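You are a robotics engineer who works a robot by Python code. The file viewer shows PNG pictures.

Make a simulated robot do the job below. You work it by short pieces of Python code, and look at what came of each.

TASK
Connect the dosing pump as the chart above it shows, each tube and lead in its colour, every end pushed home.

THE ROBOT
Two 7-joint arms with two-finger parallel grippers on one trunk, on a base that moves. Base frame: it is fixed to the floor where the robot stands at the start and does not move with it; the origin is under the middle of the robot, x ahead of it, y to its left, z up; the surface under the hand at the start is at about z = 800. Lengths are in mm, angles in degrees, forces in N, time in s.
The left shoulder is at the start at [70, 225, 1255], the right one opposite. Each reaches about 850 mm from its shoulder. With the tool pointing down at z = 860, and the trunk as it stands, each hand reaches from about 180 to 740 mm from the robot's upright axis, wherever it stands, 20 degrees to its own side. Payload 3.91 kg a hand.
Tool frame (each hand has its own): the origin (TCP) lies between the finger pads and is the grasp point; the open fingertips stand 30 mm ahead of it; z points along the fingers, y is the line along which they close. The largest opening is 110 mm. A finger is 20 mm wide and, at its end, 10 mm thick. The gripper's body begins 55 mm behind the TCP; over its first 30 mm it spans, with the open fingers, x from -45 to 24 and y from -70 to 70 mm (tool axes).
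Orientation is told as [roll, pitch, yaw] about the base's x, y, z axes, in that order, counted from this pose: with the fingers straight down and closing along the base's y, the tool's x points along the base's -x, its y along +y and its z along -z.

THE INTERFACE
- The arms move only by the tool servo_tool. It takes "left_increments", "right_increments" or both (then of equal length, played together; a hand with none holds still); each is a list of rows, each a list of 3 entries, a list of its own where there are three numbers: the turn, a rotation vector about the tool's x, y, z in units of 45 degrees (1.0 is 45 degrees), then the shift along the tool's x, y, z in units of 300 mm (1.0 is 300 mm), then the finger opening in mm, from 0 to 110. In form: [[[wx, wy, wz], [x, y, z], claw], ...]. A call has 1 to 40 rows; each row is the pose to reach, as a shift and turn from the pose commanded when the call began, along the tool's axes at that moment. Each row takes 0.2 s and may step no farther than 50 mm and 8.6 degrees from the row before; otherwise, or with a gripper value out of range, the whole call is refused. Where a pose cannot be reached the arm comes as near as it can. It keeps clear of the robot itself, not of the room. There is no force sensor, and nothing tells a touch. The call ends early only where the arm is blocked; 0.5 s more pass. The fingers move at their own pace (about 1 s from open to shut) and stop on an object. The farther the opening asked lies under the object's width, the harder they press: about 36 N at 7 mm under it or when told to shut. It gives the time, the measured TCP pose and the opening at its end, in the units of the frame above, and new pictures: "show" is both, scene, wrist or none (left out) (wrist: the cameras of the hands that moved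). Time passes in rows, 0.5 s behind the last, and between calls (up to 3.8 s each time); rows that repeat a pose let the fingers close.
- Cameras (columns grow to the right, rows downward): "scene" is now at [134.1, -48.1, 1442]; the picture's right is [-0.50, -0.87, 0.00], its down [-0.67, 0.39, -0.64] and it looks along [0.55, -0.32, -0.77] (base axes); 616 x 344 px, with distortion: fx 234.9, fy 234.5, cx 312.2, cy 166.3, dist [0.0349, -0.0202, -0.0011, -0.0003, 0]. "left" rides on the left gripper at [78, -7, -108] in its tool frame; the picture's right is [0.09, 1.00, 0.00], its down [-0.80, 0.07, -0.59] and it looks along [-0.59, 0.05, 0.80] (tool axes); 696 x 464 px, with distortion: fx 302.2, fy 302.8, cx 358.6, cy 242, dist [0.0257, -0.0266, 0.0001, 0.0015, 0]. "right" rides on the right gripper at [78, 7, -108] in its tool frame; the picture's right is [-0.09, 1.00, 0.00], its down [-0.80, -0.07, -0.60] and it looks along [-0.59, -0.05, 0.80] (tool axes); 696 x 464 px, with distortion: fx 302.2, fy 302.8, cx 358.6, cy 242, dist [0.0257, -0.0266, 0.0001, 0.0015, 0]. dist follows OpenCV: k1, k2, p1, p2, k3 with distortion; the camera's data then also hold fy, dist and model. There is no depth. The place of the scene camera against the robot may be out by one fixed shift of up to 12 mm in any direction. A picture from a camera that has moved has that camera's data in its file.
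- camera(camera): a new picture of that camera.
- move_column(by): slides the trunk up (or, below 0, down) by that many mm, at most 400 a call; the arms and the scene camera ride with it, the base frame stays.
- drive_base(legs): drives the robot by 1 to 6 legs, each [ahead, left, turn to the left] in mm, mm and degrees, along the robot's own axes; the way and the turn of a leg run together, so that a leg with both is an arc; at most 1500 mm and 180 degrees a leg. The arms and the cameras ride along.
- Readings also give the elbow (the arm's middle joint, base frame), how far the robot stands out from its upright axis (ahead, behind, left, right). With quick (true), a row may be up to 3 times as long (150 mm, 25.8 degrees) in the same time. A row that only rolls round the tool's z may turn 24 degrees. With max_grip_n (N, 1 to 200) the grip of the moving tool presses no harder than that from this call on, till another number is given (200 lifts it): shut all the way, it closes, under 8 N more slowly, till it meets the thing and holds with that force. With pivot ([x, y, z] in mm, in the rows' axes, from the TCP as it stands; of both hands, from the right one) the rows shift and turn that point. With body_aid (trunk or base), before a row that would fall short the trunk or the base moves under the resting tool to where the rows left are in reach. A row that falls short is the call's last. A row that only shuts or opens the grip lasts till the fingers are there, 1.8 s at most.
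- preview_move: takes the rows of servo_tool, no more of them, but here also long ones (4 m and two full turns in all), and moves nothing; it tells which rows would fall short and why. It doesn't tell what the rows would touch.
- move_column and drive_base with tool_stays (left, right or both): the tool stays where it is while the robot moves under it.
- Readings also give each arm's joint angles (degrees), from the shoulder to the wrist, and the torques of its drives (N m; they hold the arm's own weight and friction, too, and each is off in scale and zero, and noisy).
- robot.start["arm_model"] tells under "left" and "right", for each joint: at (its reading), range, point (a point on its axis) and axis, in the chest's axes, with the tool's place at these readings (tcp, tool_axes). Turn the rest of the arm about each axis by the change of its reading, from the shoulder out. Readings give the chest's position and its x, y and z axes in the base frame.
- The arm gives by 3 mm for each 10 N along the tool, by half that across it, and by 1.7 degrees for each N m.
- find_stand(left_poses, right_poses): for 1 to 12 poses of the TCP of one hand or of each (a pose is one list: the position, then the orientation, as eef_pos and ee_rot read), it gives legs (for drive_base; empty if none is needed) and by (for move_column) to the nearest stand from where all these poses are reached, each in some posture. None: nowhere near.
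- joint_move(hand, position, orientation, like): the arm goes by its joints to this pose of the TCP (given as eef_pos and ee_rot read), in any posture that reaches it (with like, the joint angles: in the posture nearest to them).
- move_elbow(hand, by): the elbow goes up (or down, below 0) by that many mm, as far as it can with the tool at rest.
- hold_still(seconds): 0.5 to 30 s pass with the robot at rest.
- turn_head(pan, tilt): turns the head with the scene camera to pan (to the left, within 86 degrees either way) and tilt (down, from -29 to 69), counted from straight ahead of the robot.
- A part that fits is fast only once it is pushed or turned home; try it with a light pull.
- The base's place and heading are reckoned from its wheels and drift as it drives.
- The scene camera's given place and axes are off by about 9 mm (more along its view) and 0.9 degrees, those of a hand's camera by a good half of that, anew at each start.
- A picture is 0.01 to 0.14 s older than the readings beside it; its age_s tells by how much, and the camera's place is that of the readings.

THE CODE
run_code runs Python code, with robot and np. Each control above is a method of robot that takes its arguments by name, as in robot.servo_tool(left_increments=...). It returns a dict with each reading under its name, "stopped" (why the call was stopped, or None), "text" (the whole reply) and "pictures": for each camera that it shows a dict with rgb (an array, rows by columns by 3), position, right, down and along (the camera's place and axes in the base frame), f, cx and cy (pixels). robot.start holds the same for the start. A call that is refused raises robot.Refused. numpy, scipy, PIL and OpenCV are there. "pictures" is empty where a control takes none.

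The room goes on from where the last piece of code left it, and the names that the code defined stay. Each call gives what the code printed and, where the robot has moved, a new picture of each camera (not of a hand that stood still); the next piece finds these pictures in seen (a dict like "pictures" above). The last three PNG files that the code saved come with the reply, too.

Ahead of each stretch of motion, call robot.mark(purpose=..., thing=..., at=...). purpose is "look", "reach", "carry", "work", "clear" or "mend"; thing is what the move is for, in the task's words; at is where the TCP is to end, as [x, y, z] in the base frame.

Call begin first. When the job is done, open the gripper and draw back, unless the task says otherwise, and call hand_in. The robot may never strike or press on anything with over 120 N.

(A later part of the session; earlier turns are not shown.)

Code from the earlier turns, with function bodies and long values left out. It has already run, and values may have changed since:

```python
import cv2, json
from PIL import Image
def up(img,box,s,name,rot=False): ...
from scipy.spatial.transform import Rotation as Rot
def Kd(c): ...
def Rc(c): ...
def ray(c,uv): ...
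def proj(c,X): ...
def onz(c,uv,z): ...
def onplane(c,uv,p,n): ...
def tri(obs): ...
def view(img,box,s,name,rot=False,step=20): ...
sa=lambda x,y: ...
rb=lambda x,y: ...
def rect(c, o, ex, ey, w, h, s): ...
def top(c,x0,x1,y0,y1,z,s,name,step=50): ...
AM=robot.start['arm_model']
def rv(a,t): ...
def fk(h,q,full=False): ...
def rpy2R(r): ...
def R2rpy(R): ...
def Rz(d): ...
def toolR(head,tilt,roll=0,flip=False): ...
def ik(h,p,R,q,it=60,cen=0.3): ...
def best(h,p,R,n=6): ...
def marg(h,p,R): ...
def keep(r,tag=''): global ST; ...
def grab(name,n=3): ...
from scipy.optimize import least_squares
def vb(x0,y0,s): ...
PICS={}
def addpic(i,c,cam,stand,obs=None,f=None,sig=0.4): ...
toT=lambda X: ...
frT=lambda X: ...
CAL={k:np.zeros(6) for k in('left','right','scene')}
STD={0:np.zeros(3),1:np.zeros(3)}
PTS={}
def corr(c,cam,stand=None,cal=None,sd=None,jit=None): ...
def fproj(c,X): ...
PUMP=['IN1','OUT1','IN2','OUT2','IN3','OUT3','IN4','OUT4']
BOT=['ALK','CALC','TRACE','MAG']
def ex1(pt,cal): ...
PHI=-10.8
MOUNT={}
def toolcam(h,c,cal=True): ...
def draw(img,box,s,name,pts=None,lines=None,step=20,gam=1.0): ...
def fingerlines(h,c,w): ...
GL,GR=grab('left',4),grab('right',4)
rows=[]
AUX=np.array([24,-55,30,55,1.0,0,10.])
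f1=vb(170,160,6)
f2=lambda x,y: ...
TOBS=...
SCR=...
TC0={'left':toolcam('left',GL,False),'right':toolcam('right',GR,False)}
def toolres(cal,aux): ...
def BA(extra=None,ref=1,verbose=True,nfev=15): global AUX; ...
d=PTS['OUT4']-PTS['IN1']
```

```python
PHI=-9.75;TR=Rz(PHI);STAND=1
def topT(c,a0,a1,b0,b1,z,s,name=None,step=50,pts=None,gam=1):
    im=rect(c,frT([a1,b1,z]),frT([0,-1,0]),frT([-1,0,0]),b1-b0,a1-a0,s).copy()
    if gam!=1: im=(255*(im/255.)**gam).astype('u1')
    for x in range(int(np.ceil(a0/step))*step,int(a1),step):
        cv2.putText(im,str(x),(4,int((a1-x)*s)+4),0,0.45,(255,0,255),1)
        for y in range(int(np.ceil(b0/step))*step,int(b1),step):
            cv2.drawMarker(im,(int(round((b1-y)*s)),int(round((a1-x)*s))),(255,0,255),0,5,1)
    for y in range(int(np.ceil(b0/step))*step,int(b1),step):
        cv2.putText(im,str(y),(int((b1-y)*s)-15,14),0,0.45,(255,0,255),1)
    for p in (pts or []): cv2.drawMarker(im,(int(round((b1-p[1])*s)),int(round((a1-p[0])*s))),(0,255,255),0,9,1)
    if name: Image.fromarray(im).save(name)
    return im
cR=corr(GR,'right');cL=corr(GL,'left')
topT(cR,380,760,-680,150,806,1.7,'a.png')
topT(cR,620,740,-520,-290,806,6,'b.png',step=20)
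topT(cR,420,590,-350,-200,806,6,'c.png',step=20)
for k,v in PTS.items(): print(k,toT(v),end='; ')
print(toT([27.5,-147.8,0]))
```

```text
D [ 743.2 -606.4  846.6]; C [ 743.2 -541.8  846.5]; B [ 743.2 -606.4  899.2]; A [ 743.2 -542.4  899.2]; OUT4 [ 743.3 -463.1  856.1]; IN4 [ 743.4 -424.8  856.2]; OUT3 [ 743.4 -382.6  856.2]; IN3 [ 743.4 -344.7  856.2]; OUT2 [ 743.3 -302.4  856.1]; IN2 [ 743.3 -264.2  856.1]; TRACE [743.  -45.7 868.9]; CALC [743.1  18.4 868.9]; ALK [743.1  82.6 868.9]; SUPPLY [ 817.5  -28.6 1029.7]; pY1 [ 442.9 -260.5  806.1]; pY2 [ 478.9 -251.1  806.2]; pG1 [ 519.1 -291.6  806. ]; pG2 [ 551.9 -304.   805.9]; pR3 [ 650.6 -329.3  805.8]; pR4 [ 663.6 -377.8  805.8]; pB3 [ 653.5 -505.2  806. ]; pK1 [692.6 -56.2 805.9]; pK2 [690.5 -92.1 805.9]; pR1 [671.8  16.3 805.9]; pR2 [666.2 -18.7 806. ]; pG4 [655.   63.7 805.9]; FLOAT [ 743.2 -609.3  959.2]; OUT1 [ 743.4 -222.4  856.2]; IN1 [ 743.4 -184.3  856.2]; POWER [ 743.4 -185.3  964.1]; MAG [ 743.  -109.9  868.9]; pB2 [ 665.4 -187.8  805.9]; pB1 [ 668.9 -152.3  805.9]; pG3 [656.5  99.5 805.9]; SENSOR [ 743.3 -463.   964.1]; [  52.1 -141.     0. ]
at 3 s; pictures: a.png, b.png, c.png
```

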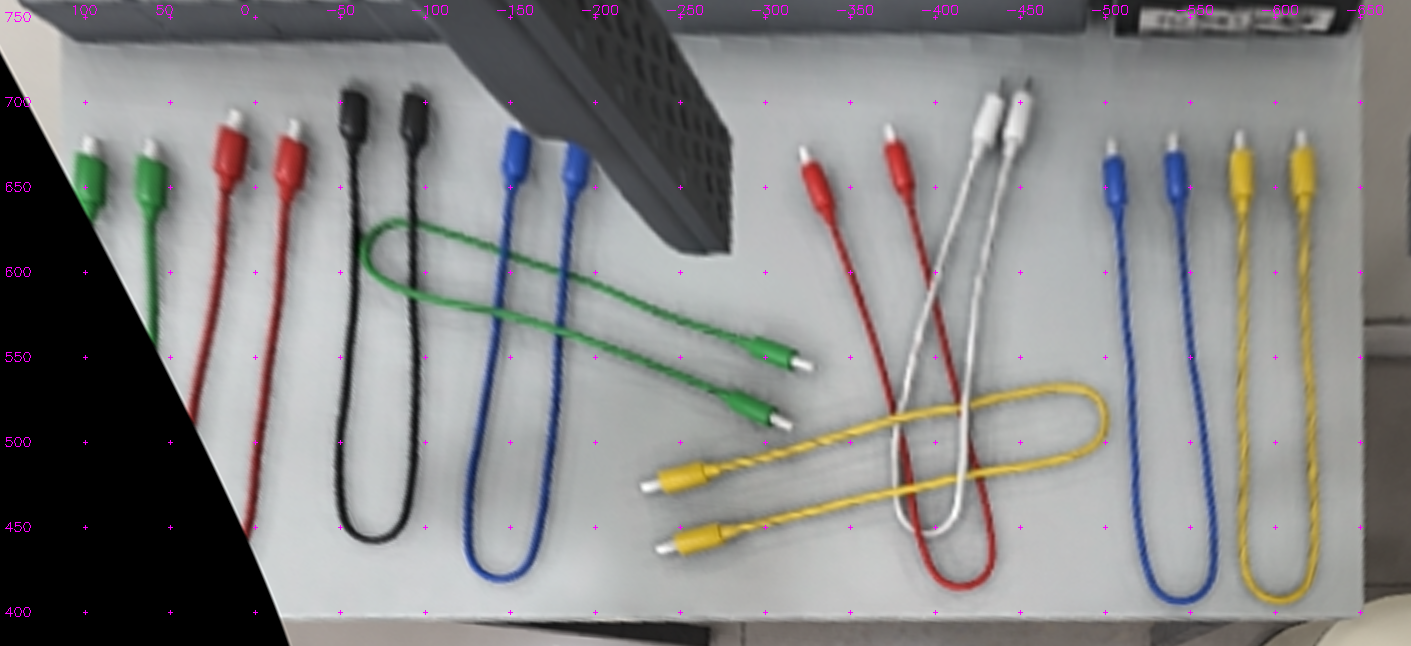

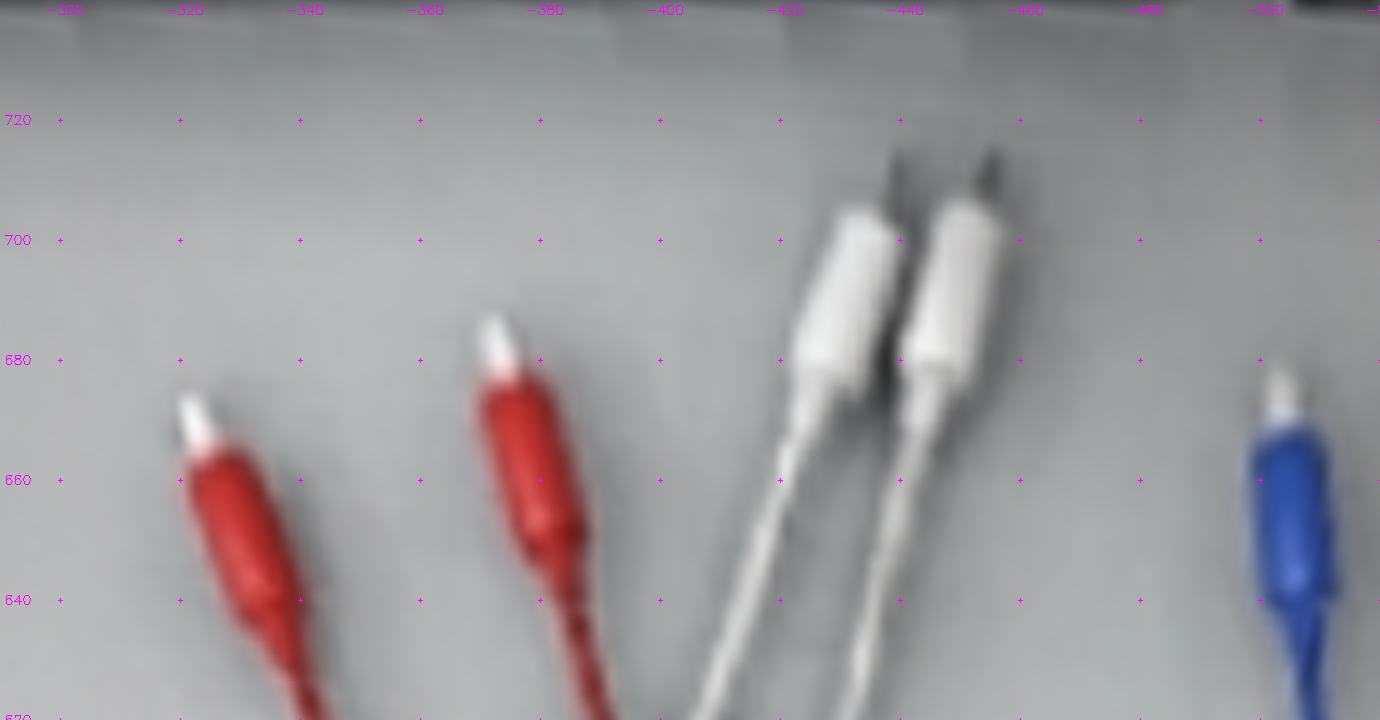

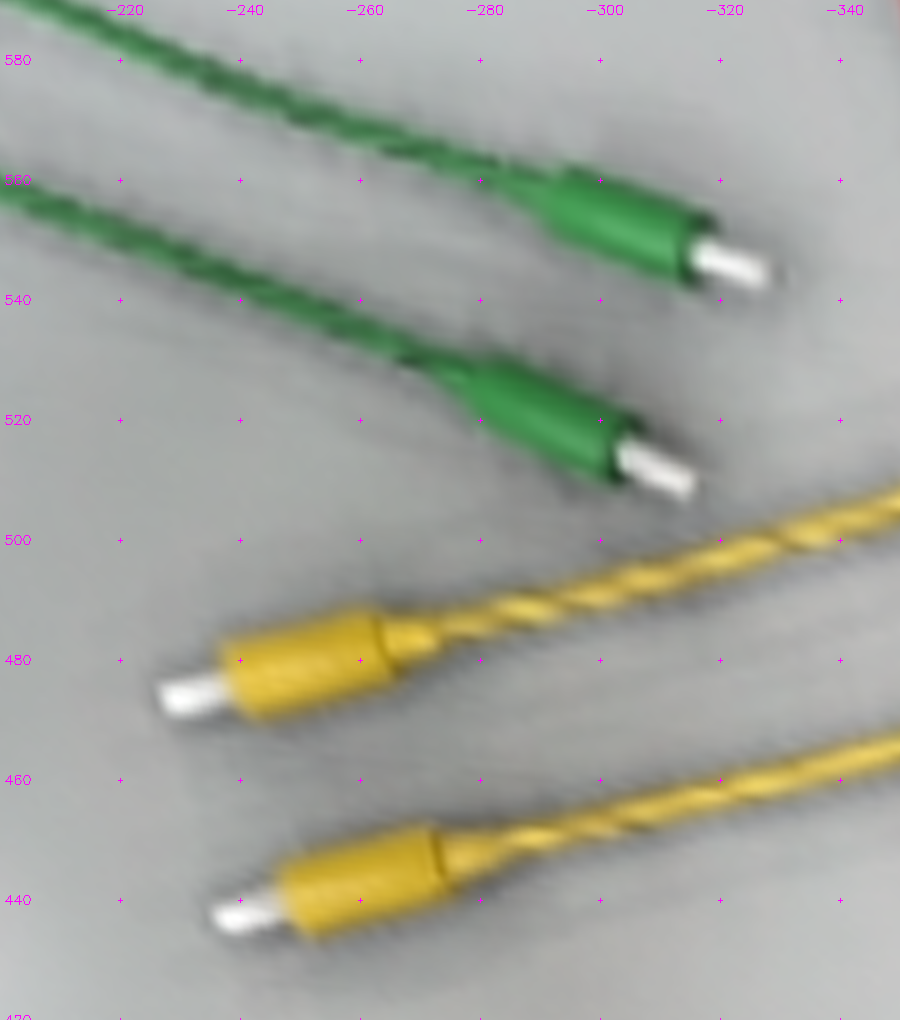

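```python
def camtcp(h,c):
    p,R=MOUNT[h];Rt=Rc(c)@R.T
    return np.array(c['position'],float)-Rt@p,Rt
CMD={};WID={'left':110.,'right':110.}
for h,c in(('left',GL),('right',GR)): CMD[h]=camtcp(h,c)
def slerp(Ra,Rb,t): return Ra@Rot.from_rotvec(t*Rot.from_matrix(Ra.T@Rb).as_rotvec()).as_matrix()
def ang(Ra,Rb): return np.degrees(np.linalg.norm(Rot.from_matrix(Ra.T@Rb).as_rotvec()))
def plan(h,wps,v=42,om=7.5,acc=0.3,start=None):
    """wps: (p,R,w[,blend[,v]]) in base frame -> list of (p,R,w) per row"""
    p0,R0_=CMD[h] if start is None else start[:2]
    W=[(np.array(p0,float),R0_,WID[h] if start is None else start[2],0,v)]
    for w in wps:
        W.append((np.array(w[0],float),w[1],W[-1][2] if w[2] is None else w[2],w[3] if len(w)>3 else 25,w[4] if len(w)>4 else v))
    def lerp(a,b,t): return (a[0]+(b[0]-a[0])*t,slerp(a[1],b[1],t),a[2]+(b[2]-a[2])*t,0,b[4])
    D=[W[0]]
    for i in range(1,len(W)):
        if i<len(W)-1 and W[i][3]>0:
            la=max(1e-6,np.linalg.norm(W[i][0]-W[i-1][0]));lb=max(1e-6,np.linalg.norm(W[i+1][0]-W[i][0]))
            A=lerp(W[i-1],W[i],1-min(.5,W[i][3]/la));B=lerp(W[i],W[i+1],min(.5,W[i][3]/lb));s=D[-1]
            D+=[lerp(s,A,t) for t in np.linspace(0,1,31)[1:]]
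            for t in np.linspace(0,1,21)[1:]:
                e=lerp(lerp(A,W[i],t),lerp(W[i],B,t),t);D.append(e[:4]+(A[4]+(B[4]-A[4])*t,))
        else:
            s=D[-1];D+=[lerp(s,W[i],t) for t in np.linspace(0,1,41)[1:]]
    ds=np.array([max(np.linalg.norm(b[0]-a[0])/v,ang(a[1],b[1])/om,abs(b[2]-a[2])/25,1e-9) for a,b in zip(D[:-1],D[1:])])
    u=np.array([min(1,d[4]/v) for d in D]);u[0]=u[-1]=min(u[-1],0.08)
    for i in range(1,len(u)): u[i]=min(u[i],np.sqrt(u[i-1]**2+2*acc*ds[i-1]))
    for i in range(len(u)-2,-1,-1): u[i]=min(u[i],np.sqrt(u[i+1]**2+2*acc*ds[i]))
    T=np.r_[0,np.cumsum(ds*2/(u[1:]+u[:-1]))];n=max(1,int(np.ceil(T[-1])));out=[]
    for t in np.linspace(0,T[-1],n+1)[1:]:
        j=min(len(T)-2,np.searchsorted(T,t)-1);out.append(lerp(D[j],D[j+1],min(1,(t-T[j])/(T[j+1]-T[j])))[:3])
    return out
def torows(h,ps,start=None):
    p0,R0_=CMD[h] if start is None else start[:2]
    return [[(Rot.from_matrix(R0_.T@R).as_rotvec()/np.radians(45)).tolist(),((p-p0)@R0_/300).tolist(),float(np.clip(w,0,110))] for p,R,w in ps]
def prev(**k):
    return robot.preview_move(**{h+'_increments':torows(h,ps) for h,ps in k.items()})
TILT=32;ZT=799.4;PR=6.4
def RT(head=0,tilt=None,roll=0): return toolR(PHI+head,TILT if tilt is None else tilt,roll)
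def graspF(tilt=None,back=21.,low=5.4):
    # plug front centre in tool frame
    R=toolR(0,TILT if tilt is None else tilt);return np.array([10,0,30.])+R.T@np.array([back,0,low])
def poseF(F,head=0,tilt=None,Ft=None,roll=0):
    R=RT(head,tilt,roll);Ft=graspF(tilt) if Ft is None else Ft
    return frT(F)-R@Ft,R
print(graspF())
for nm,F,hd,tl in(('R3',[661.5,-325,805.8],21,32),('Y2',[476,-239,806],104,32),('G1',[514,-303,806],-114,32),('G1',[514,-303,806],-100,30),('G2',[548,-316,806],-108,32),('G2',[548,-316,806],-98,30),('TRACE',[743,-46,869],0,32),('IN1',[743,-184,856],0,32)):
    p,R=poseF(F,hd,tl);ps=plan('right',[(p+[0,0,60],R,30),(p,R,30)],v=50,om=8.5,acc=2)
    r=prev(right=ps);print(nm,len(ps),r['text'][:500])
```

```text
[-10.7   0.   36.5]
code15:30: RuntimeWarning: divide by zero encountered in divide
  T=np.r_[0,np.cumsum(ds*2/(u[1:]+u[:-1]))];n=max(1,int(np.ceil(T[-1])));out=[]
Traceback (most recent call last):
  File "code15", line 49, in <module>
    p,R=poseF(F,hd,tl);ps=plan('right',[(p+[0,0,60],R,30),(p,R,30)],v=50,om=8.5,acc=2)
                          ~~~~^^^^^^^^^^^^^^^^^^^^^^^^^^^^^^^^^^^^^^^^^^^^^^^^^^^^^^^^
  File "code15", line 30, in plan
    T=np.r_[0,np.cumsum(ds*2/(u[1:]+u[:-1]))];n=max(1,int(np.ceil(T[-1])));out=[]
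                                                      ~~~^^^^^^^^^^^^^^^^
OverflowError: cannot convert float infinity to integer
at 3 s; pictures: none, as the robot has not moved
```

```python
def plan(h,wps,v=42,om=7.5,acc=0.3,start=None):
    """wps: (p,R,w[,blend[,v]]) in base frame -> list of (p,R,w) per row"""
    p0,R0_=CMD[h] if start is None else start[:2]
    W=[(np.array(p0,float),R0_,WID[h] if start is None else start[2],0,v)]
    for w in wps:
        W.append((np.array(w[0],float),w[1],W[-1][2] if w[2] is None else w[2],w[3] if len(w)>3 else 25,w[4] if len(w)>4 else v))
    def lerp(a,b,t): return (a[0]+(b[0]-a[0])*t,slerp(a[1],b[1],t),a[2]+(b[2]-a[2])*t,0,b[4])
    D=[W[0]]
    for i in range(1,len(W)):
        if i<len(W)-1 and W[i][3]>0:
            la=max(1e-6,np.linalg.norm(W[i][0]-W[i-1][0]));lb=max(1e-6,np.linalg.norm(W[i+1][0]-W[i][0]))
            A=lerp(W[i-1],W[i],1-min(.5,W[i][3]/la));B=lerp(W[i],W[i+1],min(.5,W[i][3]/lb));s=D[-1]
            D+=[lerp(s,A,t) for t in np.linspace(0,1,31)[1:]]
            for t in np.linspace(0,1,21)[1:]:
                e=lerp(lerp(A,W[i],t),lerp(W[i],B,t),t);D.append(e[:4]+(A[4]+(B[4]-A[4])*t,))
        else:
            s=D[-1];D+=[lerp(s,W[i],t) for t in np.linspace(0,1,41)[1:]]
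    ds=np.array([max(np.linalg.norm(b[0]-a[0])/v,ang(a[1],b[1])/om,abs(b[2]-a[2])/25,1e-9) for a,b in zip(D[:-1],D[1:])])
    u=np.array([min(1.,d[4]/v) for d in D],float);u[0]=u[-1]=min(u[-1],0.08)
    for i in range(1,len(u)): u[i]=min(u[i],np.sqrt(u[i-1]**2+2*acc*ds[i-1]))
    for i in range(len(u)-2,-1,-1): u[i]=min(u[i],np.sqrt(u[i+1]**2+2*acc*ds[i]))
    T=np.r_[0,np.cumsum(ds*2/(u[1:]+u[:-1]))];n=max(1,int(np.ceil(T[-1])));out=[]
    for t in np.linspace(0,T[-1],n+1)[1:]:
        j=min(len(T)-2,np.searchsorted(T,t)-1);out.append(lerp(D[j],D[j+1],min(1,(t-T[j])/(T[j+1]-T[j])))[:3])
    return out
for nm,F,hd,tl in(('R3',[661.5,-325,805.8],21,32),('Y2',[476,-239,806],104,32),('G1',[514,-303,806],-114,32),('G1',[514,-303,806],-100,30),('G2',[548,-316,806],-108,32),('G2',[548,-316,806],-98,30),('TRACE',[743,-46,869],0,32),('IN1',[743,-184,856],0,32)):
    p,R=poseF(F,hd,tl);ps=plan('right',[(p+[0,0,60],R,30),(p,R,30)],v=50,om=8.5,acc=2)
    r=prev(right=ps);print(nm,len(ps),r['text'][:600])
print(r.keys())
```

```text
R3 10 right hand would fall short: row 9, 10 (row 9: joint 1, 2 at its end (1 is at the shoulder); short by 35.0 mm and 2.0 degrees; another posture of the arm reaches the last pose; with body_aid the robot looks for a place from which the rows are in reach)
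Y2 15 right hand would fall short: row 14, 15 (row 14: joint 1, 2 at its end (1 is at the shoulder); short by 18.0 mm and 2.0 degrees; another posture of the arm reaches the last pose; with body_aid the robot looks for a place from which the rows are in reach)
G1 16 right hand would fall short: row 4, 5, 6, 7, 8, 9, 10, 11, 12, 13, 14, 15, 16 (row 4: joint 5, 7 at its end (1 is at the shoulder); short by 6.0 mm and 2.0 degrees; another posture of the arm reaches the last pose; with body_aid the robot looks for a place from which the rows are in reach)
G1 14 right hand would fall short: row 4, 5, 6, 7, 8, 9, 10, 11, 12, 13, 14 (row 4: joint 5, 7 at its end (1 is at the shoulder); short by 16.0 mm and 4.0 degrees; another posture of the arm reaches the last pose; with body_aid the robot looks for a place from which the rows are in reach)
G2 15 right hand would fall short: row 4, 5, 6, 7, 8, 9, 10, 11, 12, 13, 14, 15 (row 4: joint 5, 7 at its end (1 is at the shoulder); short by 8.0 mm and 2.0 degrees; another posture of the arm reaches the last pose; with body_aid the robot looks for a place from which the rows are in reach)
G2 14 right hand would fall short: row 4, 5, 6, 7, 8, 9, 10, 11, 12, 13, 14 (row 4: joint 7 at its end (1 is at the shoulder); short by 13.0 mm and 3.0 degrees; another posture of the arm reaches the last pose; with body_aid the robot looks for a place from which the rows are in reach)
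TRACE 13 right hand would fall short: row 6, 7, 8, 9, 10, 11, 12, 13 (row 6: joint 1, 2 at its end (1 is at the shoulder); short by 6.0 mm and 0.0 degrees; another posture of the arm reaches the last pose; with body_aid the robot looks for a place from which the rows are in reach)
IN1 12 right hand would fall short: row 7, 8, 9, 10, 11, 12 (row 7: joint 1, 2 at its end (1 is at the shoulder); short by 7.0 mm and 0.0 degrees; another posture of the arm reaches the last pose; with body_aid the robot looks for a place from which the rows are in reach)
dict_keys(['stopped', 'text', 'right hand would fall short', 'pictures'])
at 3 s; pictures: scene
```

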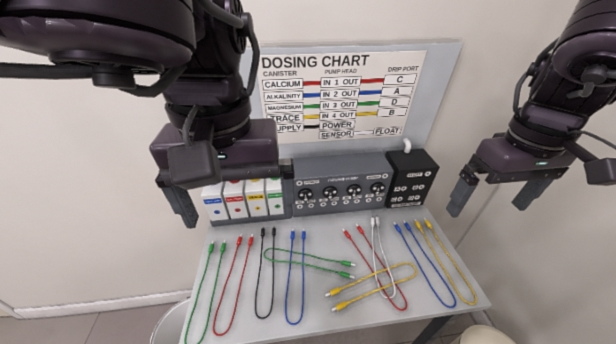

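```python
def chest(r=None):
    r=ST if r is None else r
    return np.array(r['chest position'],float),np.array(r['chest axes'],float).T
def toC(p,R):
    c,A=chest();return (np.array(p)-c)@A,A.T@R
def jpath(h,qa,qb,n=11):
    c,A=chest()
    for t in np.linspace(0,1,n):
        p,R,ax,pt=fk(h,np.array(qa)*(1-t)+np.array(qb)*t,True)
        print('%.1f'%t,'tcp',toT(c+A@p),'wrist',toT(c+A@pt[5]),'elbow',toT(c+A@pt[3]),'z',np.round(toT(A@R[:,2]),2))
pL,RL=poseF([570,30,930],-8)
q,e,m,el=ik('left',*toC(pL,RL),[45,35,-50,90,-35,-30,80]);print(q,e,m);qL=q
jpath('left',ST['left_joint angles'],qL)
pR,RR=poseF([560,-250,930],0)
q,e,m,el=ik('right',*toC(pR,RR),[45,30,-50,90,-35,-30,80]);print(q,e,m);qR=q
jpath('right',ST['right_joint angles'],qR)
```

```text
[ 66.2  55.6 -76.6 118.6 -66.8 -38.9 132.6] 2.5064701817944035e-13 17.202354203847577
0.0 tcp [ 415.4  -83.3 1247.4] wrist [ 415.2  -83.4 1437.4] elbow [ 186.2  149.9 1542. ] z [ 0.  0. -1.]
0.1 tcp [ 432.  -103.2 1215.1] wrist [ 428.   -85.4 1404.2] elbow [ 233.2  169.4 1521.3] z [ 0.  -0.1 -1. ]
0.2 tcp [ 446.8 -120.7 1186.6] wrist [ 438.1  -83.9 1372.8] elbow [ 274.3  188.7 1492. ] z [ 0.1 -0.2 -1. ]
0.3 tcp [ 461.8 -133.6 1161.4] wrist [ 446.5  -78.7 1342.6] elbow [ 307.8  207.8 1455.8] z [ 0.1 -0.3 -0.9]
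0.4 tcp [ 478.1 -139.7 1137.8] wrist [ 453.6  -69.8 1312.8] elbow [ 332.5  226.4 1414.6] z [ 0.1 -0.4 -0.9]
0.5 tcp [ 495.9 -136.9 1113.9] wrist [ 459.2  -57.4 1282.5] elbow [ 347.5  244.5 1370.6] z [ 0.2 -0.4 -0.9]
0.6 tcp [ 514.2 -124.  1087.7] wrist [ 462.9  -41.6 1251.1] elbow [ 352.8  262.1 1326.1] z [ 0.3 -0.4 -0.9]
0.7 tcp [ 530.6 -100.  1058. ] wrist [ 464.   -22.8 1218.3] elbow [ 348.6  279.  1283.4] z [ 0.3 -0.4 -0.8]
0.8 tcp [ 542.4  -64.9 1024.9] wrist [ 461.3   -1.2 1184.5] elbow [ 335.8  295.  1244.5] z [ 0.4 -0.3 -0.8]
0.9 tcp [546.8 -19.7 989.7] wrist [ 454.2   22.5 1150.2] elbow [ 315.8  310.1 1211.2] z [ 0.5 -0.2 -0.8]
1.0 tcp [541.8  33.9 955.3] wrist [ 442.2   48.  1116.5] elbow [ 290.2  324.2 1185.1] z [ 0.5 -0.1 -0.8]
[ 81.7  39.3 -93.8 116.  -75.1 -40.6 162. ] 1.9477792282809434e-13 8.94129296603272
0.0 tcp [ 431.1 -473.  1190.4] wrist [ 430.8 -473.3 1380.4] elbow [ 152.8 -580.5 1458.5] z [ 0.  0. -1.]
0.1 tcp [ 431.9 -521.1 1166.6] wrist [ 415.  -529.2 1355.6] elbow [ 125.3 -612.7 1420.9] z [ 0.1  0.  -1. ]
0.2 tcp [ 432.7 -548.2 1129. ] wrist [ 404.5 -564.1 1316.2] elbow [ 110.1 -637.3 1375.4] z [ 0.1  0.1 -1. ]
0.3 tcp [ 438.4 -551.6 1083.9] wrist [ 403.2 -575.1 1269.2] elbow [ 109.3 -653.7 1326.6] z [ 0.2  0.1 -1. ]
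0.4 tcp [ 450.4 -532.1 1039.1] wrist [ 411.4 -562.4 1222.5] elbow [ 123.  -661.3 1279.3] z [ 0.2  0.2 -1. ]
0.5 tcp [ 467.  -493.8 1000.7] wrist [ 425.9 -528.3 1183. ] elbow [ 149.8 -659.9 1238.2] z [ 0.2  0.2 -1. ]
0.6 tcp [ 484.9 -442.9  972.8] wrist [ 441.1 -477.8 1154.3] elbow [ 187.1 -649.8 1207.2] z [ 0.2  0.2 -1. ]
0.7 tcp [ 500.7 -386.7  955.9] wrist [ 451.6 -417.5 1136.8] elbow [ 230.9 -631.5 1189.2] z [ 0.3  0.2 -0.9]
0.8 tcp [ 513.1 -332.3  948.7] wrist [ 453.4 -354.7 1127.6] elbow [ 276.9 -605.9 1185.5] z [ 0.3  0.1 -0.9]
0.9 tcp [ 522.5 -285.5  949. ] wrist [ 445.6 -296.8 1122.3] elbow [ 320.6 -574.1 1196. ] z [ 0.4  0.1 -0.9]
1.0 tcp [ 531.6 -250.   955.3] wrist [ 430.9 -250.  1116.5] elbow [ 357.8 -537.  1219.1] z [ 0.5 -0.  -0.8]
at 3 s; pictures: none, as the robot has not moved
```

```python
def scan(h,p,R,q0):
    pc,Rc_=toC(p,R);rg=np.array(AM[h]['range']);q0=ik(h,pc,Rc_,q0,60,0)[0];out=[]
    for sg in(1,-1):
        q=q0.copy();n0=None;L=[]
        for k in range(60):
            pp,RR,ax,pt=fk(h,q,True);J=np.vstack([np.cross(ax,pp-pt).T/300,ax.T]);n=np.linalg.svd(J)[2][-1]
            n=n*(np.sign(n@n0) if n0 is not None else sg*np.sign(n[2]));n0=n
            q,e,m,el=ik(h,pc,Rc_,q+n*6,6,0)
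            if e>2 or m<0.5: break
            L.append((q.copy(),m,el))
        out=L[::-1]+out if sg<0 else L
    return out
for h,F,hd in(('left',[570,30,930],-8),('left',[684,15,806],-8),('left',[743,18,869],0),('left',[743,-184,856],0),('right',[560,-250,930],0),('right',[743,-46,869],0),('right',[743,-606,847],0),('right',[476,-239,806],104),('right',[548,-316,806],-102)):
    print(h,F,hd)
    o=scan(h,*poseF(F,hd),[30,15,-20,80,-5,-70,30] if hd>-90 else [30,3,-29,68,-4,-111,136])
    for q,m,el in o[::max(1,len(o)//5)]: print('    ',np.round(q),round(m),np.round(el+[0,0,1255]))
```

```text
left [570, 30, 930] -8
     [ 11.  12. -30. 116.  83. -93. -57.] 1 [142. 280. 969.]
     [  3.   6. -20. 120.  50. -89. -36.] 24 [100. 252. 957.]
     [ -2.   2. -11. 122.  17. -88. -13.] 22 [ 75. 233. 955.]
     [ -3.  -3.  -2. 122. -17. -88.  10.] 20 [ 73. 210. 955.]
     [  2.  -9.   8. 120. -55. -90.  36.] 14 [ 96. 181. 959.]
left [684, 15, 806] -8
     [  97.   21. -144.   84.  -22.  -16.  146.] 3 [ 350.  324. 1275.]
     [  74.   37. -104.   83.  -36.  -28.  118.] 43 [ 308.  390. 1180.]
     [ 45.  36. -62.  82. -42. -42.  91.] 42 [ 253.  388. 1084.]
     [ 23.  21. -27.  83. -35. -57.  55.] 44 [ 193.  328. 1001.]
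     [ 12.   1.  -8.  85.  -5. -65.   6.] 24 [151. 228. 966.]
     [ 13. -18.   4.  84.  26. -62. -40.] 5 [153. 134. 983.]
left [743, 18, 869] 0
     [ 103.   15. -143.   76.  -30.   -6.  157.] 4 [ 355.  294. 1306.]
     [ 80.  30. -99.  72. -48. -25. 126.] 36 [ 332.  358. 1204.]
     [ 52.  27. -54.  71. -53. -48.  96.] 31 [ 291.  350. 1097.]
     [ 32.  13. -21.  75. -34. -67.  54.] 36 [ 241.  288. 1018.]
     [ 25.  -2. -11.  78.  10. -71.   1.] 21 [214. 213. 993.]
     [ 30. -20.   4.  73.  45. -61. -47.] 3 [ 224.  125. 1020.]
left [743, -184, 856] 0
     [  93.  -17. -143.   48.  -40.    3.  171.] 1 [ 351.  129. 1255.]
     [  81.   -7. -109.   43.  -52.  -19.  141.] 16 [ 357.  169. 1203.]
     [ 66.  -3. -76.  45. -49. -45. 112.] 20 [ 343.  194. 1141.]
     [ 51.  -3. -51.  52. -29. -63.  77.] 20 [ 307.  195. 1078.]
     [ 40. -10. -39.  55.   7. -67.  34.] 13 [ 269.  162. 1042.]
right [560, -250, 930] 0
     [ 25.  24. -57. 115.  81. -97. -21.] 3 [ 197. -330. 1007.]
     [ 15.  21. -45. 119.  53. -93.  -5.] 22 [ 154. -320.  985.]
     [  8.  19. -35. 121.  25. -91.  14.] 23 [ 124. -308.  973.]
     [  4.  14. -26. 121.  -3. -90.  32.] 23 [ 107. -290.  965.]
     [  4.   8. -16. 120. -37. -91.  54.] 24 [ 107. -258.  960.]
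     [  6.  -0.  -8. 117. -66. -94.  73.] 18 [ 119. -219.  960.]
right [743, -46, 869] 0
     [  86.  -22. -130.   33.  -49.    0.  157.] 1 [ 337.  -97. 1223.]
     [  78.  -17. -103.   29.  -53.  -20.  135.] 6 [ 340. -115. 1196.]
     [ 70. -13. -78.  33. -49. -42. 113.] 10 [ 339. -139. 1160.]
     [ 59. -10. -58.  40. -35. -59.  87.] 13 [ 322. -153. 1114.]
     [ 49. -12. -46.  46. -11. -66.  57.] 11 [ 296. -146. 1078.]
     [ 44. -20. -37.  45.  19. -65.  23.] 3 [ 271. -112. 1066.]
right [743, -606, 847] 0
     [  95.   44. -146.   57.  -14.   13.  124.] 1 [ 290. -425. 1261.]
     [ 62.  51. -71.  51. -44.  -7.  80.] 40 [ 249. -445. 1166.]
     [ 37.  32.   2.  49. -48. -46.  32.] 36 [ 237. -382. 1066.]
     [ 40.   5.  39.  58.   3. -67. -43.] 28 [ 269. -261. 1037.]
     [  66.   -2.   77.   49.   49.  -44. -113.] 21 [ 342. -231. 1136.]
     [  93.   12.  141.   52.   39.   -0. -168.] 4 [ 358. -296. 1256.]
right [476, -239, 806] 104
     [  99.   36. -145.   96.  -16.   25.   50.] 2 [ 317. -389. 1279.]
     [  88.   43. -127.   95.  -33.   21.   39.] 20 [ 296. -417. 1238.]
     [  75.   47. -107.   93.  -47.   16.   31.] 37 [ 275. -431. 1195.]
     [ 61.  48. -86.  91. -59.  10.  24.] 25 [ 255. -433. 1152.]
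     [ 47.  45. -65.  88. -70.   2.  17.] 14 [ 236. -423. 1108.]
     [ 34.  38. -44.  85. -82.  -9.  12.] 2 [ 217. -399. 1064.]
right [548, -316, 806] -102
     [  31.    9.  -47.   72.   16. -114.  120.] 1 [ 233. -257. 1008.]
     [  30.    9.  -45.   73.   11. -114.  123.] 1 [ 230. -256. 1006.]
     [  30.    8.  -43.   73.    7. -114.  127.] 1 [ 228. -254. 1004.]
     [  29.    8.  -41.   73.    2. -114.  130.] 1 [ 226. -251. 1002.]
     [  29.    7.  -39.   73.   -3. -114.  133.] 1 [ 224. -248. 1001.]
     [  28.    6.  -35.   72.  -12. -114.  140.] 1 [ 221. -242.  999.]
at 3 s; pictures: none, as the robot has not moved
```

```python
def tcpof(h,c):
    p,R=camtcp(h,c);return p,R
def report(r,hs):
    print('stopped',r['stopped'],'t',r['time_s'],'chest z',r['chest position'][2])
    for h in hs:
        c=r['pictures'].get(h) if r.get('pictures') else None
        if c is None: c=robot.camera(camera=h)['pictures'][h]
        p,R=camtcp(h,c);ACT[h]=(p,R)
        print(h,'tcpT',toT(p),'act-cmd',np.round(toT(p-CMD[h][0]),2).tolist(),'rot',np.round(toT(Rot.from_matrix(R@CMD[h][1].T).as_rotvec(degrees=True)),2).tolist(),'read-cam',toT(np.array(r[h+'_eef_pos'])-p),'w',r[h+'_width'],'q',np.round(r[h+'_joint angles']).astype(int).tolist())
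    for l in r['text'].split('\n'):
        if not any(l.startswith(k) for k in('time_s','left_','right_','trunk tr','robot x','stands','chest','head pan')): print('  |',l[:400])
ACT={}
pL,RL=poseF([610,26,915],-8)
q,e,m,el=ik('left',*toC(pL,RL),[30,28,-40,100,-50,-55,80],60,0);print(q,e,m)
jpath('left',ST['left_joint angles'],q,6)
robot.mark(purpose="reach",thing="red tube",at=pL.tolist())
r=keep(robot.joint_move(hand='left',position=pL.tolist(),orientation=R2rpy(RL).tolist(),like=q.tolist()),'jL')
CMD['left']=(pL,RL);report(r,['left'])
```

```text
[ 26.6  29.8 -22.5 105.7 -82.6 -61.1 103.7] 2.7246965876306654e-13 1.4457756536789645
0.0 tcp [ 415.4  -83.3 1247.4] wrist [ 415.2  -83.4 1437.4] elbow [ 186.2  149.9 1542. ] z [ 0.  0. -1.]
0.2 tcp [ 426.2 -181.9 1181.8] wrist [ 418.5 -137.1 1366.2] elbow [ 307.9  161.4 1476.9] z [ 0.  -0.2 -1. ]
0.4 tcp [ 442.3 -251.2 1168.5] wrist [ 423.3 -150.1 1328.3] elbow [ 384.1  175.4 1364.9] z [ 0.1 -0.5 -0.8]
0.6 tcp [ 506.6 -247.7 1158.8] wrist [ 452.8 -120.5 1289.2] elbow [ 399.1  192.  1232.5] z [ 0.3 -0.7 -0.7]
0.8 tcp [ 584.3 -149.3 1082.3] wrist [ 487.   -52.5 1213.8] elbow [ 351.   210.6 1110.7] z [ 0.5 -0.5 -0.7]
1.0 tcp [581.8  29.9 940.3] wrist [ 482.1   44.  1101.5] elbow [ 252.9  230.6 1027.9] z [ 0.5 -0.1 -0.8]
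stopped None t 9.8 chest z 1256.0
left tcpT [582.   30.9 941.7] act-cmd [0.1, 0.96, 1.4] rot [-0.08, 0.05, 0.01] read-cam [-0.2 -2.  -1. ] w 109.7 q [30, 35, -29, 107, -80, -57, 108]
at 10 s; pictures: scene, left
```

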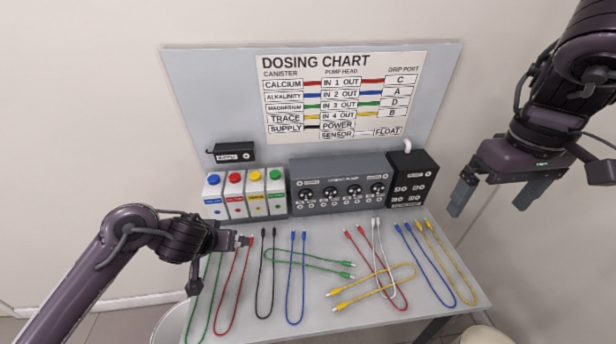

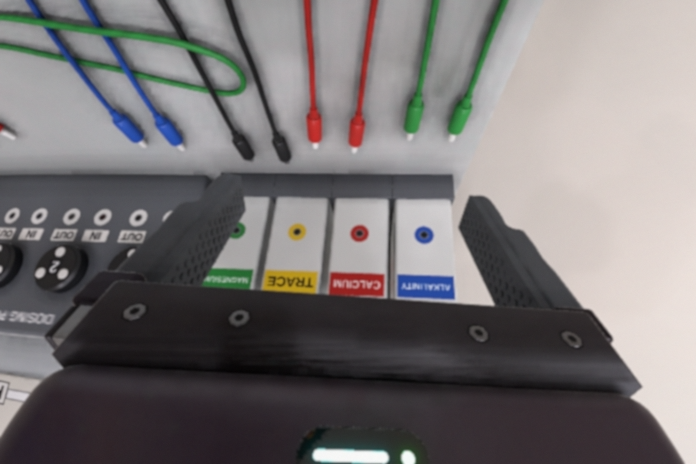

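```python
SOCK=BOT+PUMP+['POWER','SENSOR','A','B','C','D','FLOAT','SUPPLY']
def face(c,X,half,s):
    return rect(c,np.array(X)+frT([0,half,half]),frT([0,-1,0]),[0,0,-1],2*half,2*half,s)
def ringfit(c,X,rad=10.5,srch=3.5,s=4):
    half=rad+srch+1;im=face(c,X,half,s).astype('f4');n=im.shape[0]
    I,J=np.meshgrid(np.arange(n)/s-half,np.arange(n)/s-half);F=im.reshape(-1,3);I=I.ravel();J=J.ravel()
    def cost(d):
        r=np.hypot(I-d[0],J-d[1]);w=np.clip(rad-r,0,1);m=w>0;r=r[m]*2;f=F[m];w=w[m];k=r.astype(int);t=r-k;N=int(rad*2)+2
        den=np.bincount(k,w*(1-t),N)+np.bincount(k+1,w*t,N)+1e-9
        pr=np.stack([(np.bincount(k,w*(1-t)*f[:,j],N)+np.bincount(k+1,w*t*f[:,j],N))/den for j in range(3)],1)
        e=f-pr[k]*(1-t)[:,None]-pr[k+1]*t[:,None];mu=(f*w[:,None]).sum(0)/w.sum()
        return (w*(e**2).sum(1)).sum()/((w*((f-mu)**2).sum(1)).sum()+1e-6)
    g=np.arange(-srch,srch+.1,1.);b=min(((cost((x,y)),x,y) for x in g for y in g))
    from scipy.optimize import minimize
    o=minimize(cost,b[1:],method='Nelder-Mead',options=dict(xatol=.02,fatol=1e-4,initial_simplex=np.array(b[1:])+np.array([[0,0],[.5,0],[0,.5]])))
    Xn=np.array(X)+frT([0,-o.x[0],-o.x[1]]);return Xn,o.fun,im.astype('u1'),o.x+half
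def sockets(pid,c,cam,names=None,thr=0.16,name='a.png',add=True,sig=0.3,srch=3.5,js=1.0):
    cc=corr(c,cam,STAND);tiles=[];obs={}
    for k in names or SOCK:
        uv=fproj(cc,PTS[k])[0];H,W=c['rgb'].shape[:2]
        if not(10<uv[0]<W-10 and 10<uv[1]<H-10) or (PTS[k]-cc['position'])@cc['along']<50: continue
        X,q,im,ce=ringfit(cc,PTS[k],srch=srch);ok=q<thr
        if q<0.5:
            t=cv2.resize(im,(200,200),interpolation=cv2.INTER_CUBIC);sc=200/im.shape[0]*4
            cv2.circle(t,tuple(int(round(v*sc*16)) for v in ce),int(8.5*sc*16),(0,255,0) if ok else (255,0,255),1,cv2.LINE_AA,4);cv2.putText(t,'%s %.2f'%(k,q),(2,14),0,.5,(255,128,0),2);tiles.append(t)
        if ok: obs[k]=fproj(cc,X)[0];print(k,np.round(toT(X-PTS[k])[1:],2).tolist(),end='; ')
    print()
    if tiles and name:
        while len(tiles)%7 and len(tiles)>7: tiles.append(tiles[0]*0)
        Image.fromarray(np.vstack([np.hstack(tiles[i:i+7]) for i in range(0,len(tiles),7)])).save(name)
    if add: addpic(pid,c,cam,STAND,obs,sig=sig);PICS[pid]['js']=js
    return obs
L2=grab('left',3)
sockets('L2',L2,'left')
cc=corr(L2,'left')
topT(cc,620,720,-110,120,805.8,6,'b.png',step=10)
```

```text
ALK [1.38, 1.3]; CALC [1.18, 1.32]; TRACE [1.11, 1.29]; OUT1 [1.0, 1.85]; IN2 [0.76, 1.89]; OUT2 [0.79, 1.9]; IN3 [0.91, 1.8]; OUT3 [0.63, 1.77];
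at 10 s; pictures: a.png, b.png
```

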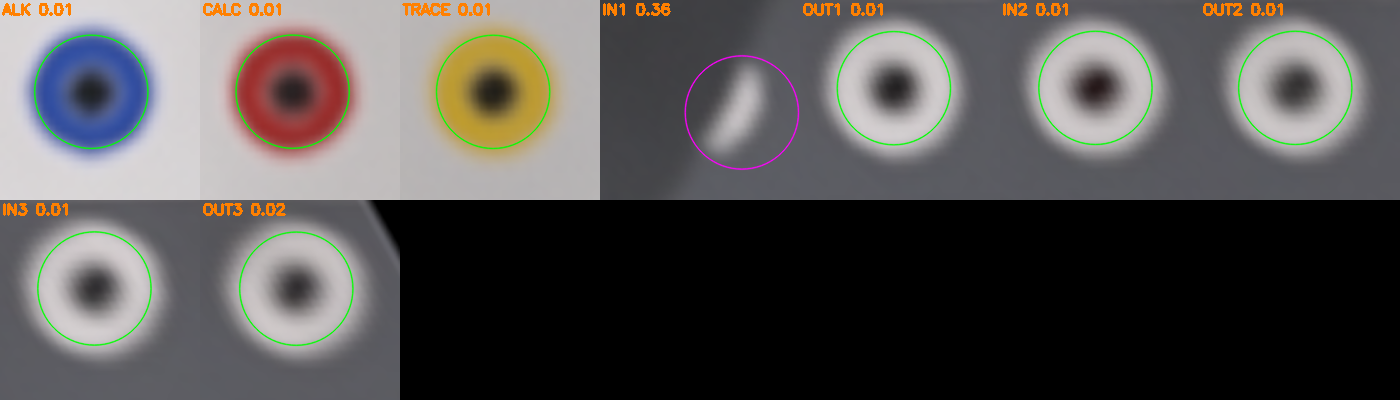

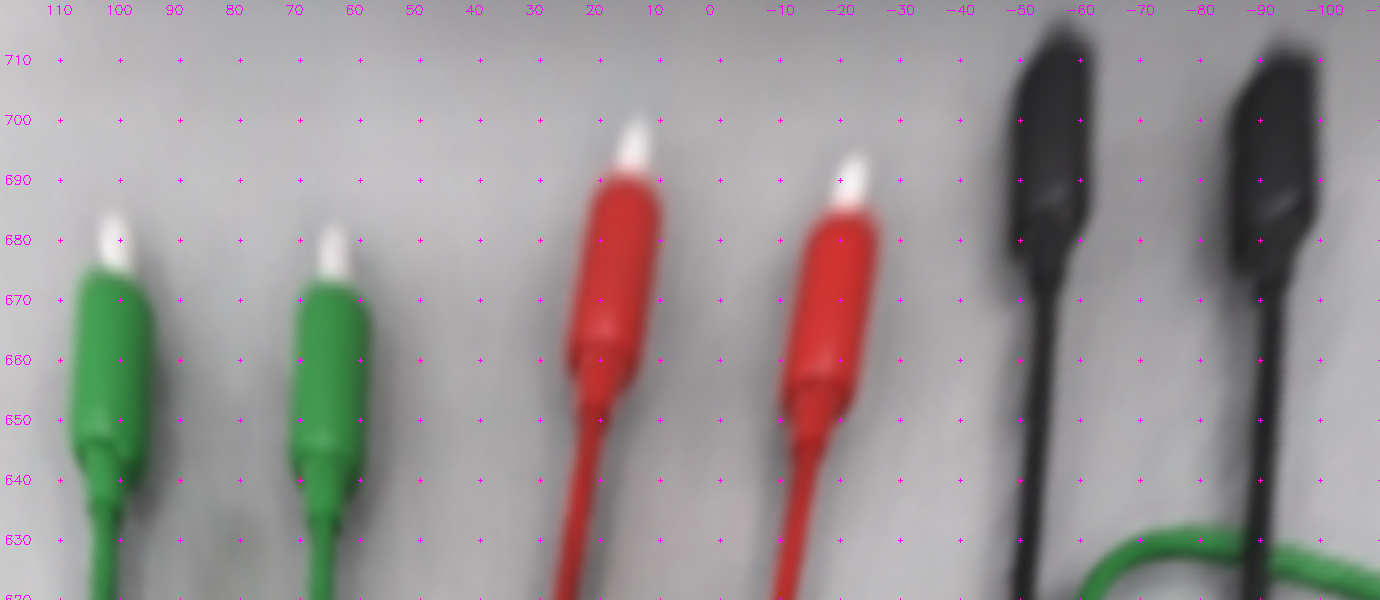

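```python
BA(ex1,verbose=False,nfev=8)
print({k:np.round(v,2).tolist() for k,v in CAL.items()},np.round(PICS['L2']['jit'],2).tolist(),toT(PTS['CALC']),toT(PTS['pR1']))
PL=dict(r=6.0,L=26.,rt=2.5,Lt=13.)
def hd2d(hd,pitch=0): return frT([np.cos(np.radians(hd))*np.cos(np.radians(pitch)),np.sin(np.radians(hd))*np.cos(np.radians(pitch)),np.sin(np.radians(pitch))])
def circ(c,C,d,r,n=24):
    e1=np.cross(d,[0.01,0.02,1.]);e1/=np.linalg.norm(e1);e2=np.cross(d,e1);t=np.linspace(0,2*np.pi,n+1)[:,None]
    return fproj(c,C+r*(np.cos(t)*e1+np.sin(t)*e2))
def hull(c,F,d,secs):
    P_=np.vstack([circ(c,F+d*s,d,r) for s,r in secs]).astype('f4');H=cv2.convexHull(P_)[:,0,:];return np.vstack([H,H[:1]])
def plugwire(c,F,d,pl=None):
    pl=pl or PL
    return [hull(c,F,d,[(0,pl['r']),(-pl['L'],pl['r'])]),circ(c,F-d*pl['L'],d,pl['r']),hull(c,F,d,[(0,pl['rt']),(pl['Lt']-2,pl['rt']),(pl['Lt'],pl['rt']-.7)])]
def zoom(c,X,half,s,lines=None,pts=None,gam=1,name=None,both=True):
    u,v=np.round(fproj(c,X)[0]).astype(int);H,W=c['rgb'].shape[:2]
    hx,hy=half if np.ndim(half) else (half,half)
    u=int(np.clip(u,hx,W-hx));v=int(np.clip(v,hy,H-hy));box=(u-hx,v-hy,u+hx,v+hy)
    a=draw(c['rgb'],box,s,None,pts=pts,lines=lines,step=10,gam=gam)[::-1,::-1] if False else draw(c['rgb'],box,s,None,pts=pts,lines=lines,step=10,gam=gam)
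    if both: a=np.hstack([draw(c['rgb'],box,s,None,step=10,gam=gam),a])
    if name: Image.fromarray(np.ascontiguousarray(a)).save(name)
    return a
def colmask(im,col):
    f=im.astype('f4')+8;r,g,b=f[...,0],f[...,1],f[...,2];s=r+g+b
    return dict(red=(r-(g+b)/2),green=(g-(r+b)/2),blue=(b-(r+g)/2),yellow=((r+g)/2-b))[col]
def sdpoly(P_,H):
    a=H[:-1];e=H[1:]-a;L=np.linalg.norm(e,axis=1);k=L>1e-6;a=a[k];e=e[k]/L[k,None];n=np.stack([e[:,1],-e[:,0]],1)
    if ((a.mean(0)-a)*n).sum()>0: n=-n
    return (P_@n.T-(a*n).sum(1)).max(1)
def fitplug(c,col,F,hd,z=None,free_dims=False,pl=None):
    """plug lying on the table: fit a,b,heading to the colour silhouette"""
    pl=dict(pl or PL);F=np.array(F,float);z=F[2] if z is None else z
    M=colmask(c['rgb'],col);x=np.array([F[0],F[1],hd,pl['r'],pl['L']])
    for it in range(3):
        d=hd2d(x[2]);Fw=frT([x[0],x[1],z]);H=hull(c,Fw,d,[(2,9.5),(-30,9.5)])
        x0,y0=np.maximum(0,np.floor(H.min(0))).astype(int);x1,y1=np.minimum(np.ceil(H.max(0)).astype(int)+1,M.shape[::-1])
        I,J=np.meshgrid(np.arange(x0,x1),np.arange(y0,y1));Q=np.stack([I.ravel(),J.ravel()],1).astype(float);m=M[y0:y1,x0:x1].ravel()
        k=sdpoly(Q,H)<1;Q=Q[k];m=m[k];hi=np.percentile(m,80);lo=np.percentile(m,8);m=np.clip((m-lo)/(hi-lo)*1.15,0,1)
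        def res(y):
            d=hd2d(y[2]);Fw=frT([y[0],y[1],z]);r_,L=(y[3],y[4]) if free_dims else (pl['r'],pl['L'])
            sd=np.minimum.reduce([sdpoly(Q,hull(c,Fw,d,s)) for s in([(0,r_),(-L,r_)],[(-L,3.6),(-L-9,2.6)],[(-L-9,2),(-L-40,2)])])
            return np.r_[1/(1+np.exp(np.clip(sd/0.6,-30,30)))-m,(y[3:]-[pl['r'],pl['L']])*0.02]
        o=least_squares(res,x,diff_step=None,jac=lambda y:np.stack([(res(y+e)-res(y-e))/0.2 for e in np.eye(5)*0.1],1),max_nfev=12);x=o.x
    return np.array([x[0],x[1],z]),x[2],np.sqrt(2*o.cost/len(m)),x[3:]
cc=corr(L2,'left',1,jit=PICS['L2']['jit']);lines=[]
for col,F,hd in(('red',[684,15,806],-8),('red',[679,-20,806],-8),('green',[668,64,806],-2),('green',[669,100,806],-2)):
    o=fitplug(cc,col,F,hd,free_dims=True);print(col,o)
    lines+=plugwire(cc,frT(o[0]),hd2d(o[1]))
zoom(cc,frT([675,0,806]),(45,40),8,lines,name='a.png')
for col,F,hd in(('yellow',[476,-239,806],104),('yellow',[440,-248,806],104),('green',[548,-316,806],-108)):
    print(col,fitplug(corr(GR,'right',1,jit=PICS['R1']['jit']),col,F,hd,free_dims=True))
```

```text
{'left': [1.49, 0.63, 4.18, -0.07, 0.14, -0.27], 'right': [-6.76, -3.07, -1.09, -0.02, 0.25, 0.17], 'scene': [-0.37, -0.98, -0.68, 0.19, -0.31, -0.71]} [0.08, -0.64, -0.81, 0.04, 0.04, -0.02] [742.9  19.  869.2] [671.6  16.7 806.3]
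red (array([682.2,  15.6, 806. ]), np.float64(-8.959230383475736), np.float64(0.05332731773448826), array([ 6.3, 23.6]))
red (array([676.6, -20.1, 806. ]), np.float64(-9.072637816878158), np.float64(0.0520031910658545), array([ 6.3, 23.7]))
green (array([665.3,  64.1, 806. ]), np.float64(-2.6508262898047645), np.float64(0.05893781938409148), array([ 6.1, 23.8]))
green (array([667.1, 100.1, 806. ]), np.float64(-2.892883447359197), np.float64(0.06283502746268602), array([ 6.2, 23.6]))
yellow (array([ 476.4, -238.9,  806. ]), np.float64(104.58139332526449), np.float64(0.05797925607460279), array([ 6.4, 25.5]))
yellow (array([ 440.1, -248.3,  806. ]), np.float64(104.7906020407386), np.float64(0.05273797143788769), array([ 6.5, 25.1]))
green (array([ 549. , -312.4,  806. ]), np.float64(-110.53991996989417), np.float64(0.06609814681454088), array([ 6.5, 22.8]))
at 10 s; pictures: a.png
```

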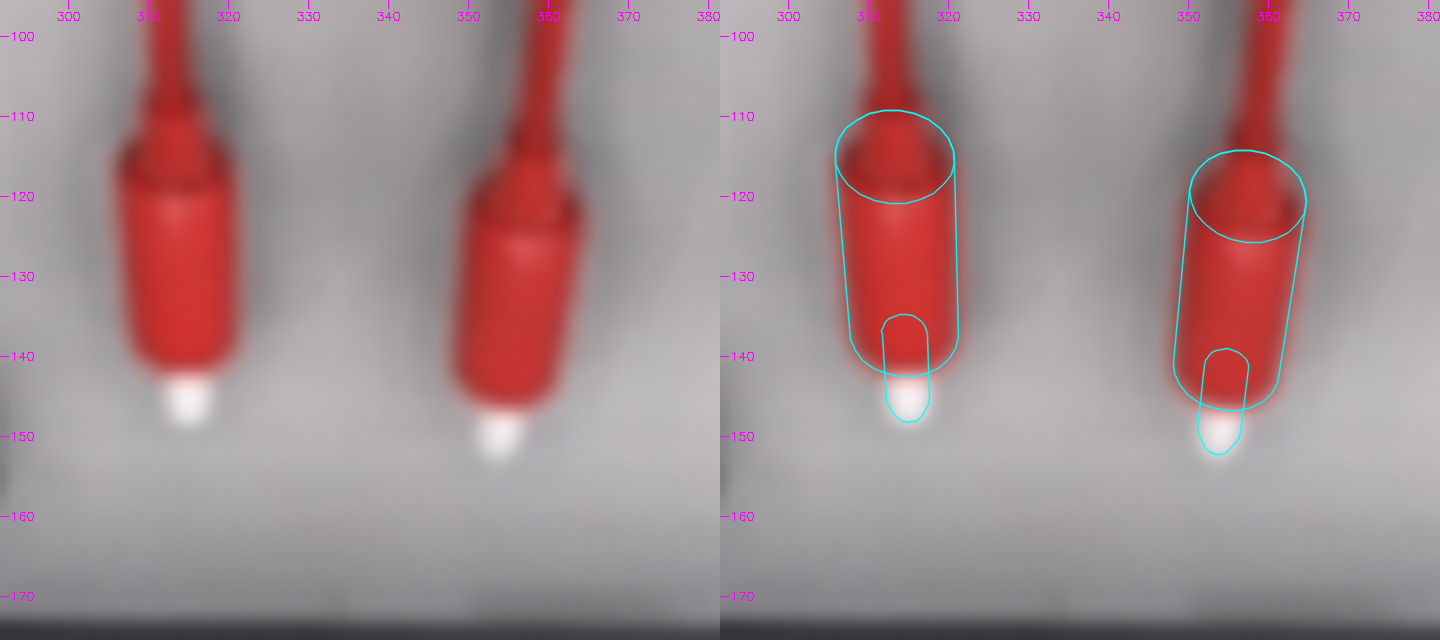

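```python
PL=dict(r=6.25,L=24.5,rt=2.5,Lt=13.);ZP=806.2
def go(tag='',sync=True,hold=0,kw=None,**k):
    hs=list(k);n=max(len(v) for v in k.values())+hold
    k={h:v+[v[-1]]*(n-len(v)) for h,v in k.items()}
    args={h+'_increments':torows(h,k[h]) for h in hs}
    pv=robot.preview_move(**args)
    if 'fall short' in pv['text'] and 'would fall short' in pv['text']:
        print('PREVIEW',pv['text']);raise RuntimeError('would fall short')
    r=keep(robot.servo_tool(show='wrist',**args,**(kw or {})),tag)
    for h in hs: CMD[h]=k[h][-1][:2];WID[h]=k[h][-1][2]
    print(tag,'rows',n);report(r,hs)
    if sync or r['stopped']:
        for h in hs: CMD[h]=ACT[h]
    return r
CMD['left']=ACT['left']
FR1=np.array([682.5,15.6,ZP]);pg,Rg=poseF(FR1,-9)
ps=plan('left',[(pg+[0,0,45],Rg,30,25),(pg+[0,0,7],Rg,30,0,20)])
print(prev(left=ps)['text'])
robot.mark(purpose="reach",thing="red tube",at=pg.tolist())
r=go('preR1',left=ps)
L3=grab('left');cc=corr(L3,'left')
sockets('L3',L3,'left')
o=fitplug(cc,'red',FR1,-9);print(o)
tc=toolcam('left',L3)
zoom(cc,frT(FR1),(70,60),5,plugwire(cc,frT(o[0]),hd2d(o[1]))+fingerlines('left',L3,r['left_width']+2),name='b.png')
```

```text
every row is in reach
preR1 rows 7
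stopped None t 11.5 chest z 1254.5
left tcpT [654.8  20.3 838.4] act-cmd [0.4, 0.29, -0.15] rot [0.24, -0.0, 0.18] read-cam [ 0.4 -1.8 -1.7] w 30.0 q [33, 32, -44, 84, -44, -50, 78]
  | left joints allow a turn about the tool's z of: [320.0, -190.0]
OUT1 [0.25, 1.34]; SENSOR [3.5, 3.5]; A [3.5, 3.5]; B [3.5, 3.5]; C [3.5, 3.5]; D [3.5, 3.5]; 
(array([683. ,  16.2, 806.2]), np.float64(-9.43600512930043), np.float64(0.0892540249625712), array([ 6.2, 24.5]))
at 12 s; pictures: scene, left, a.png, b.png
```

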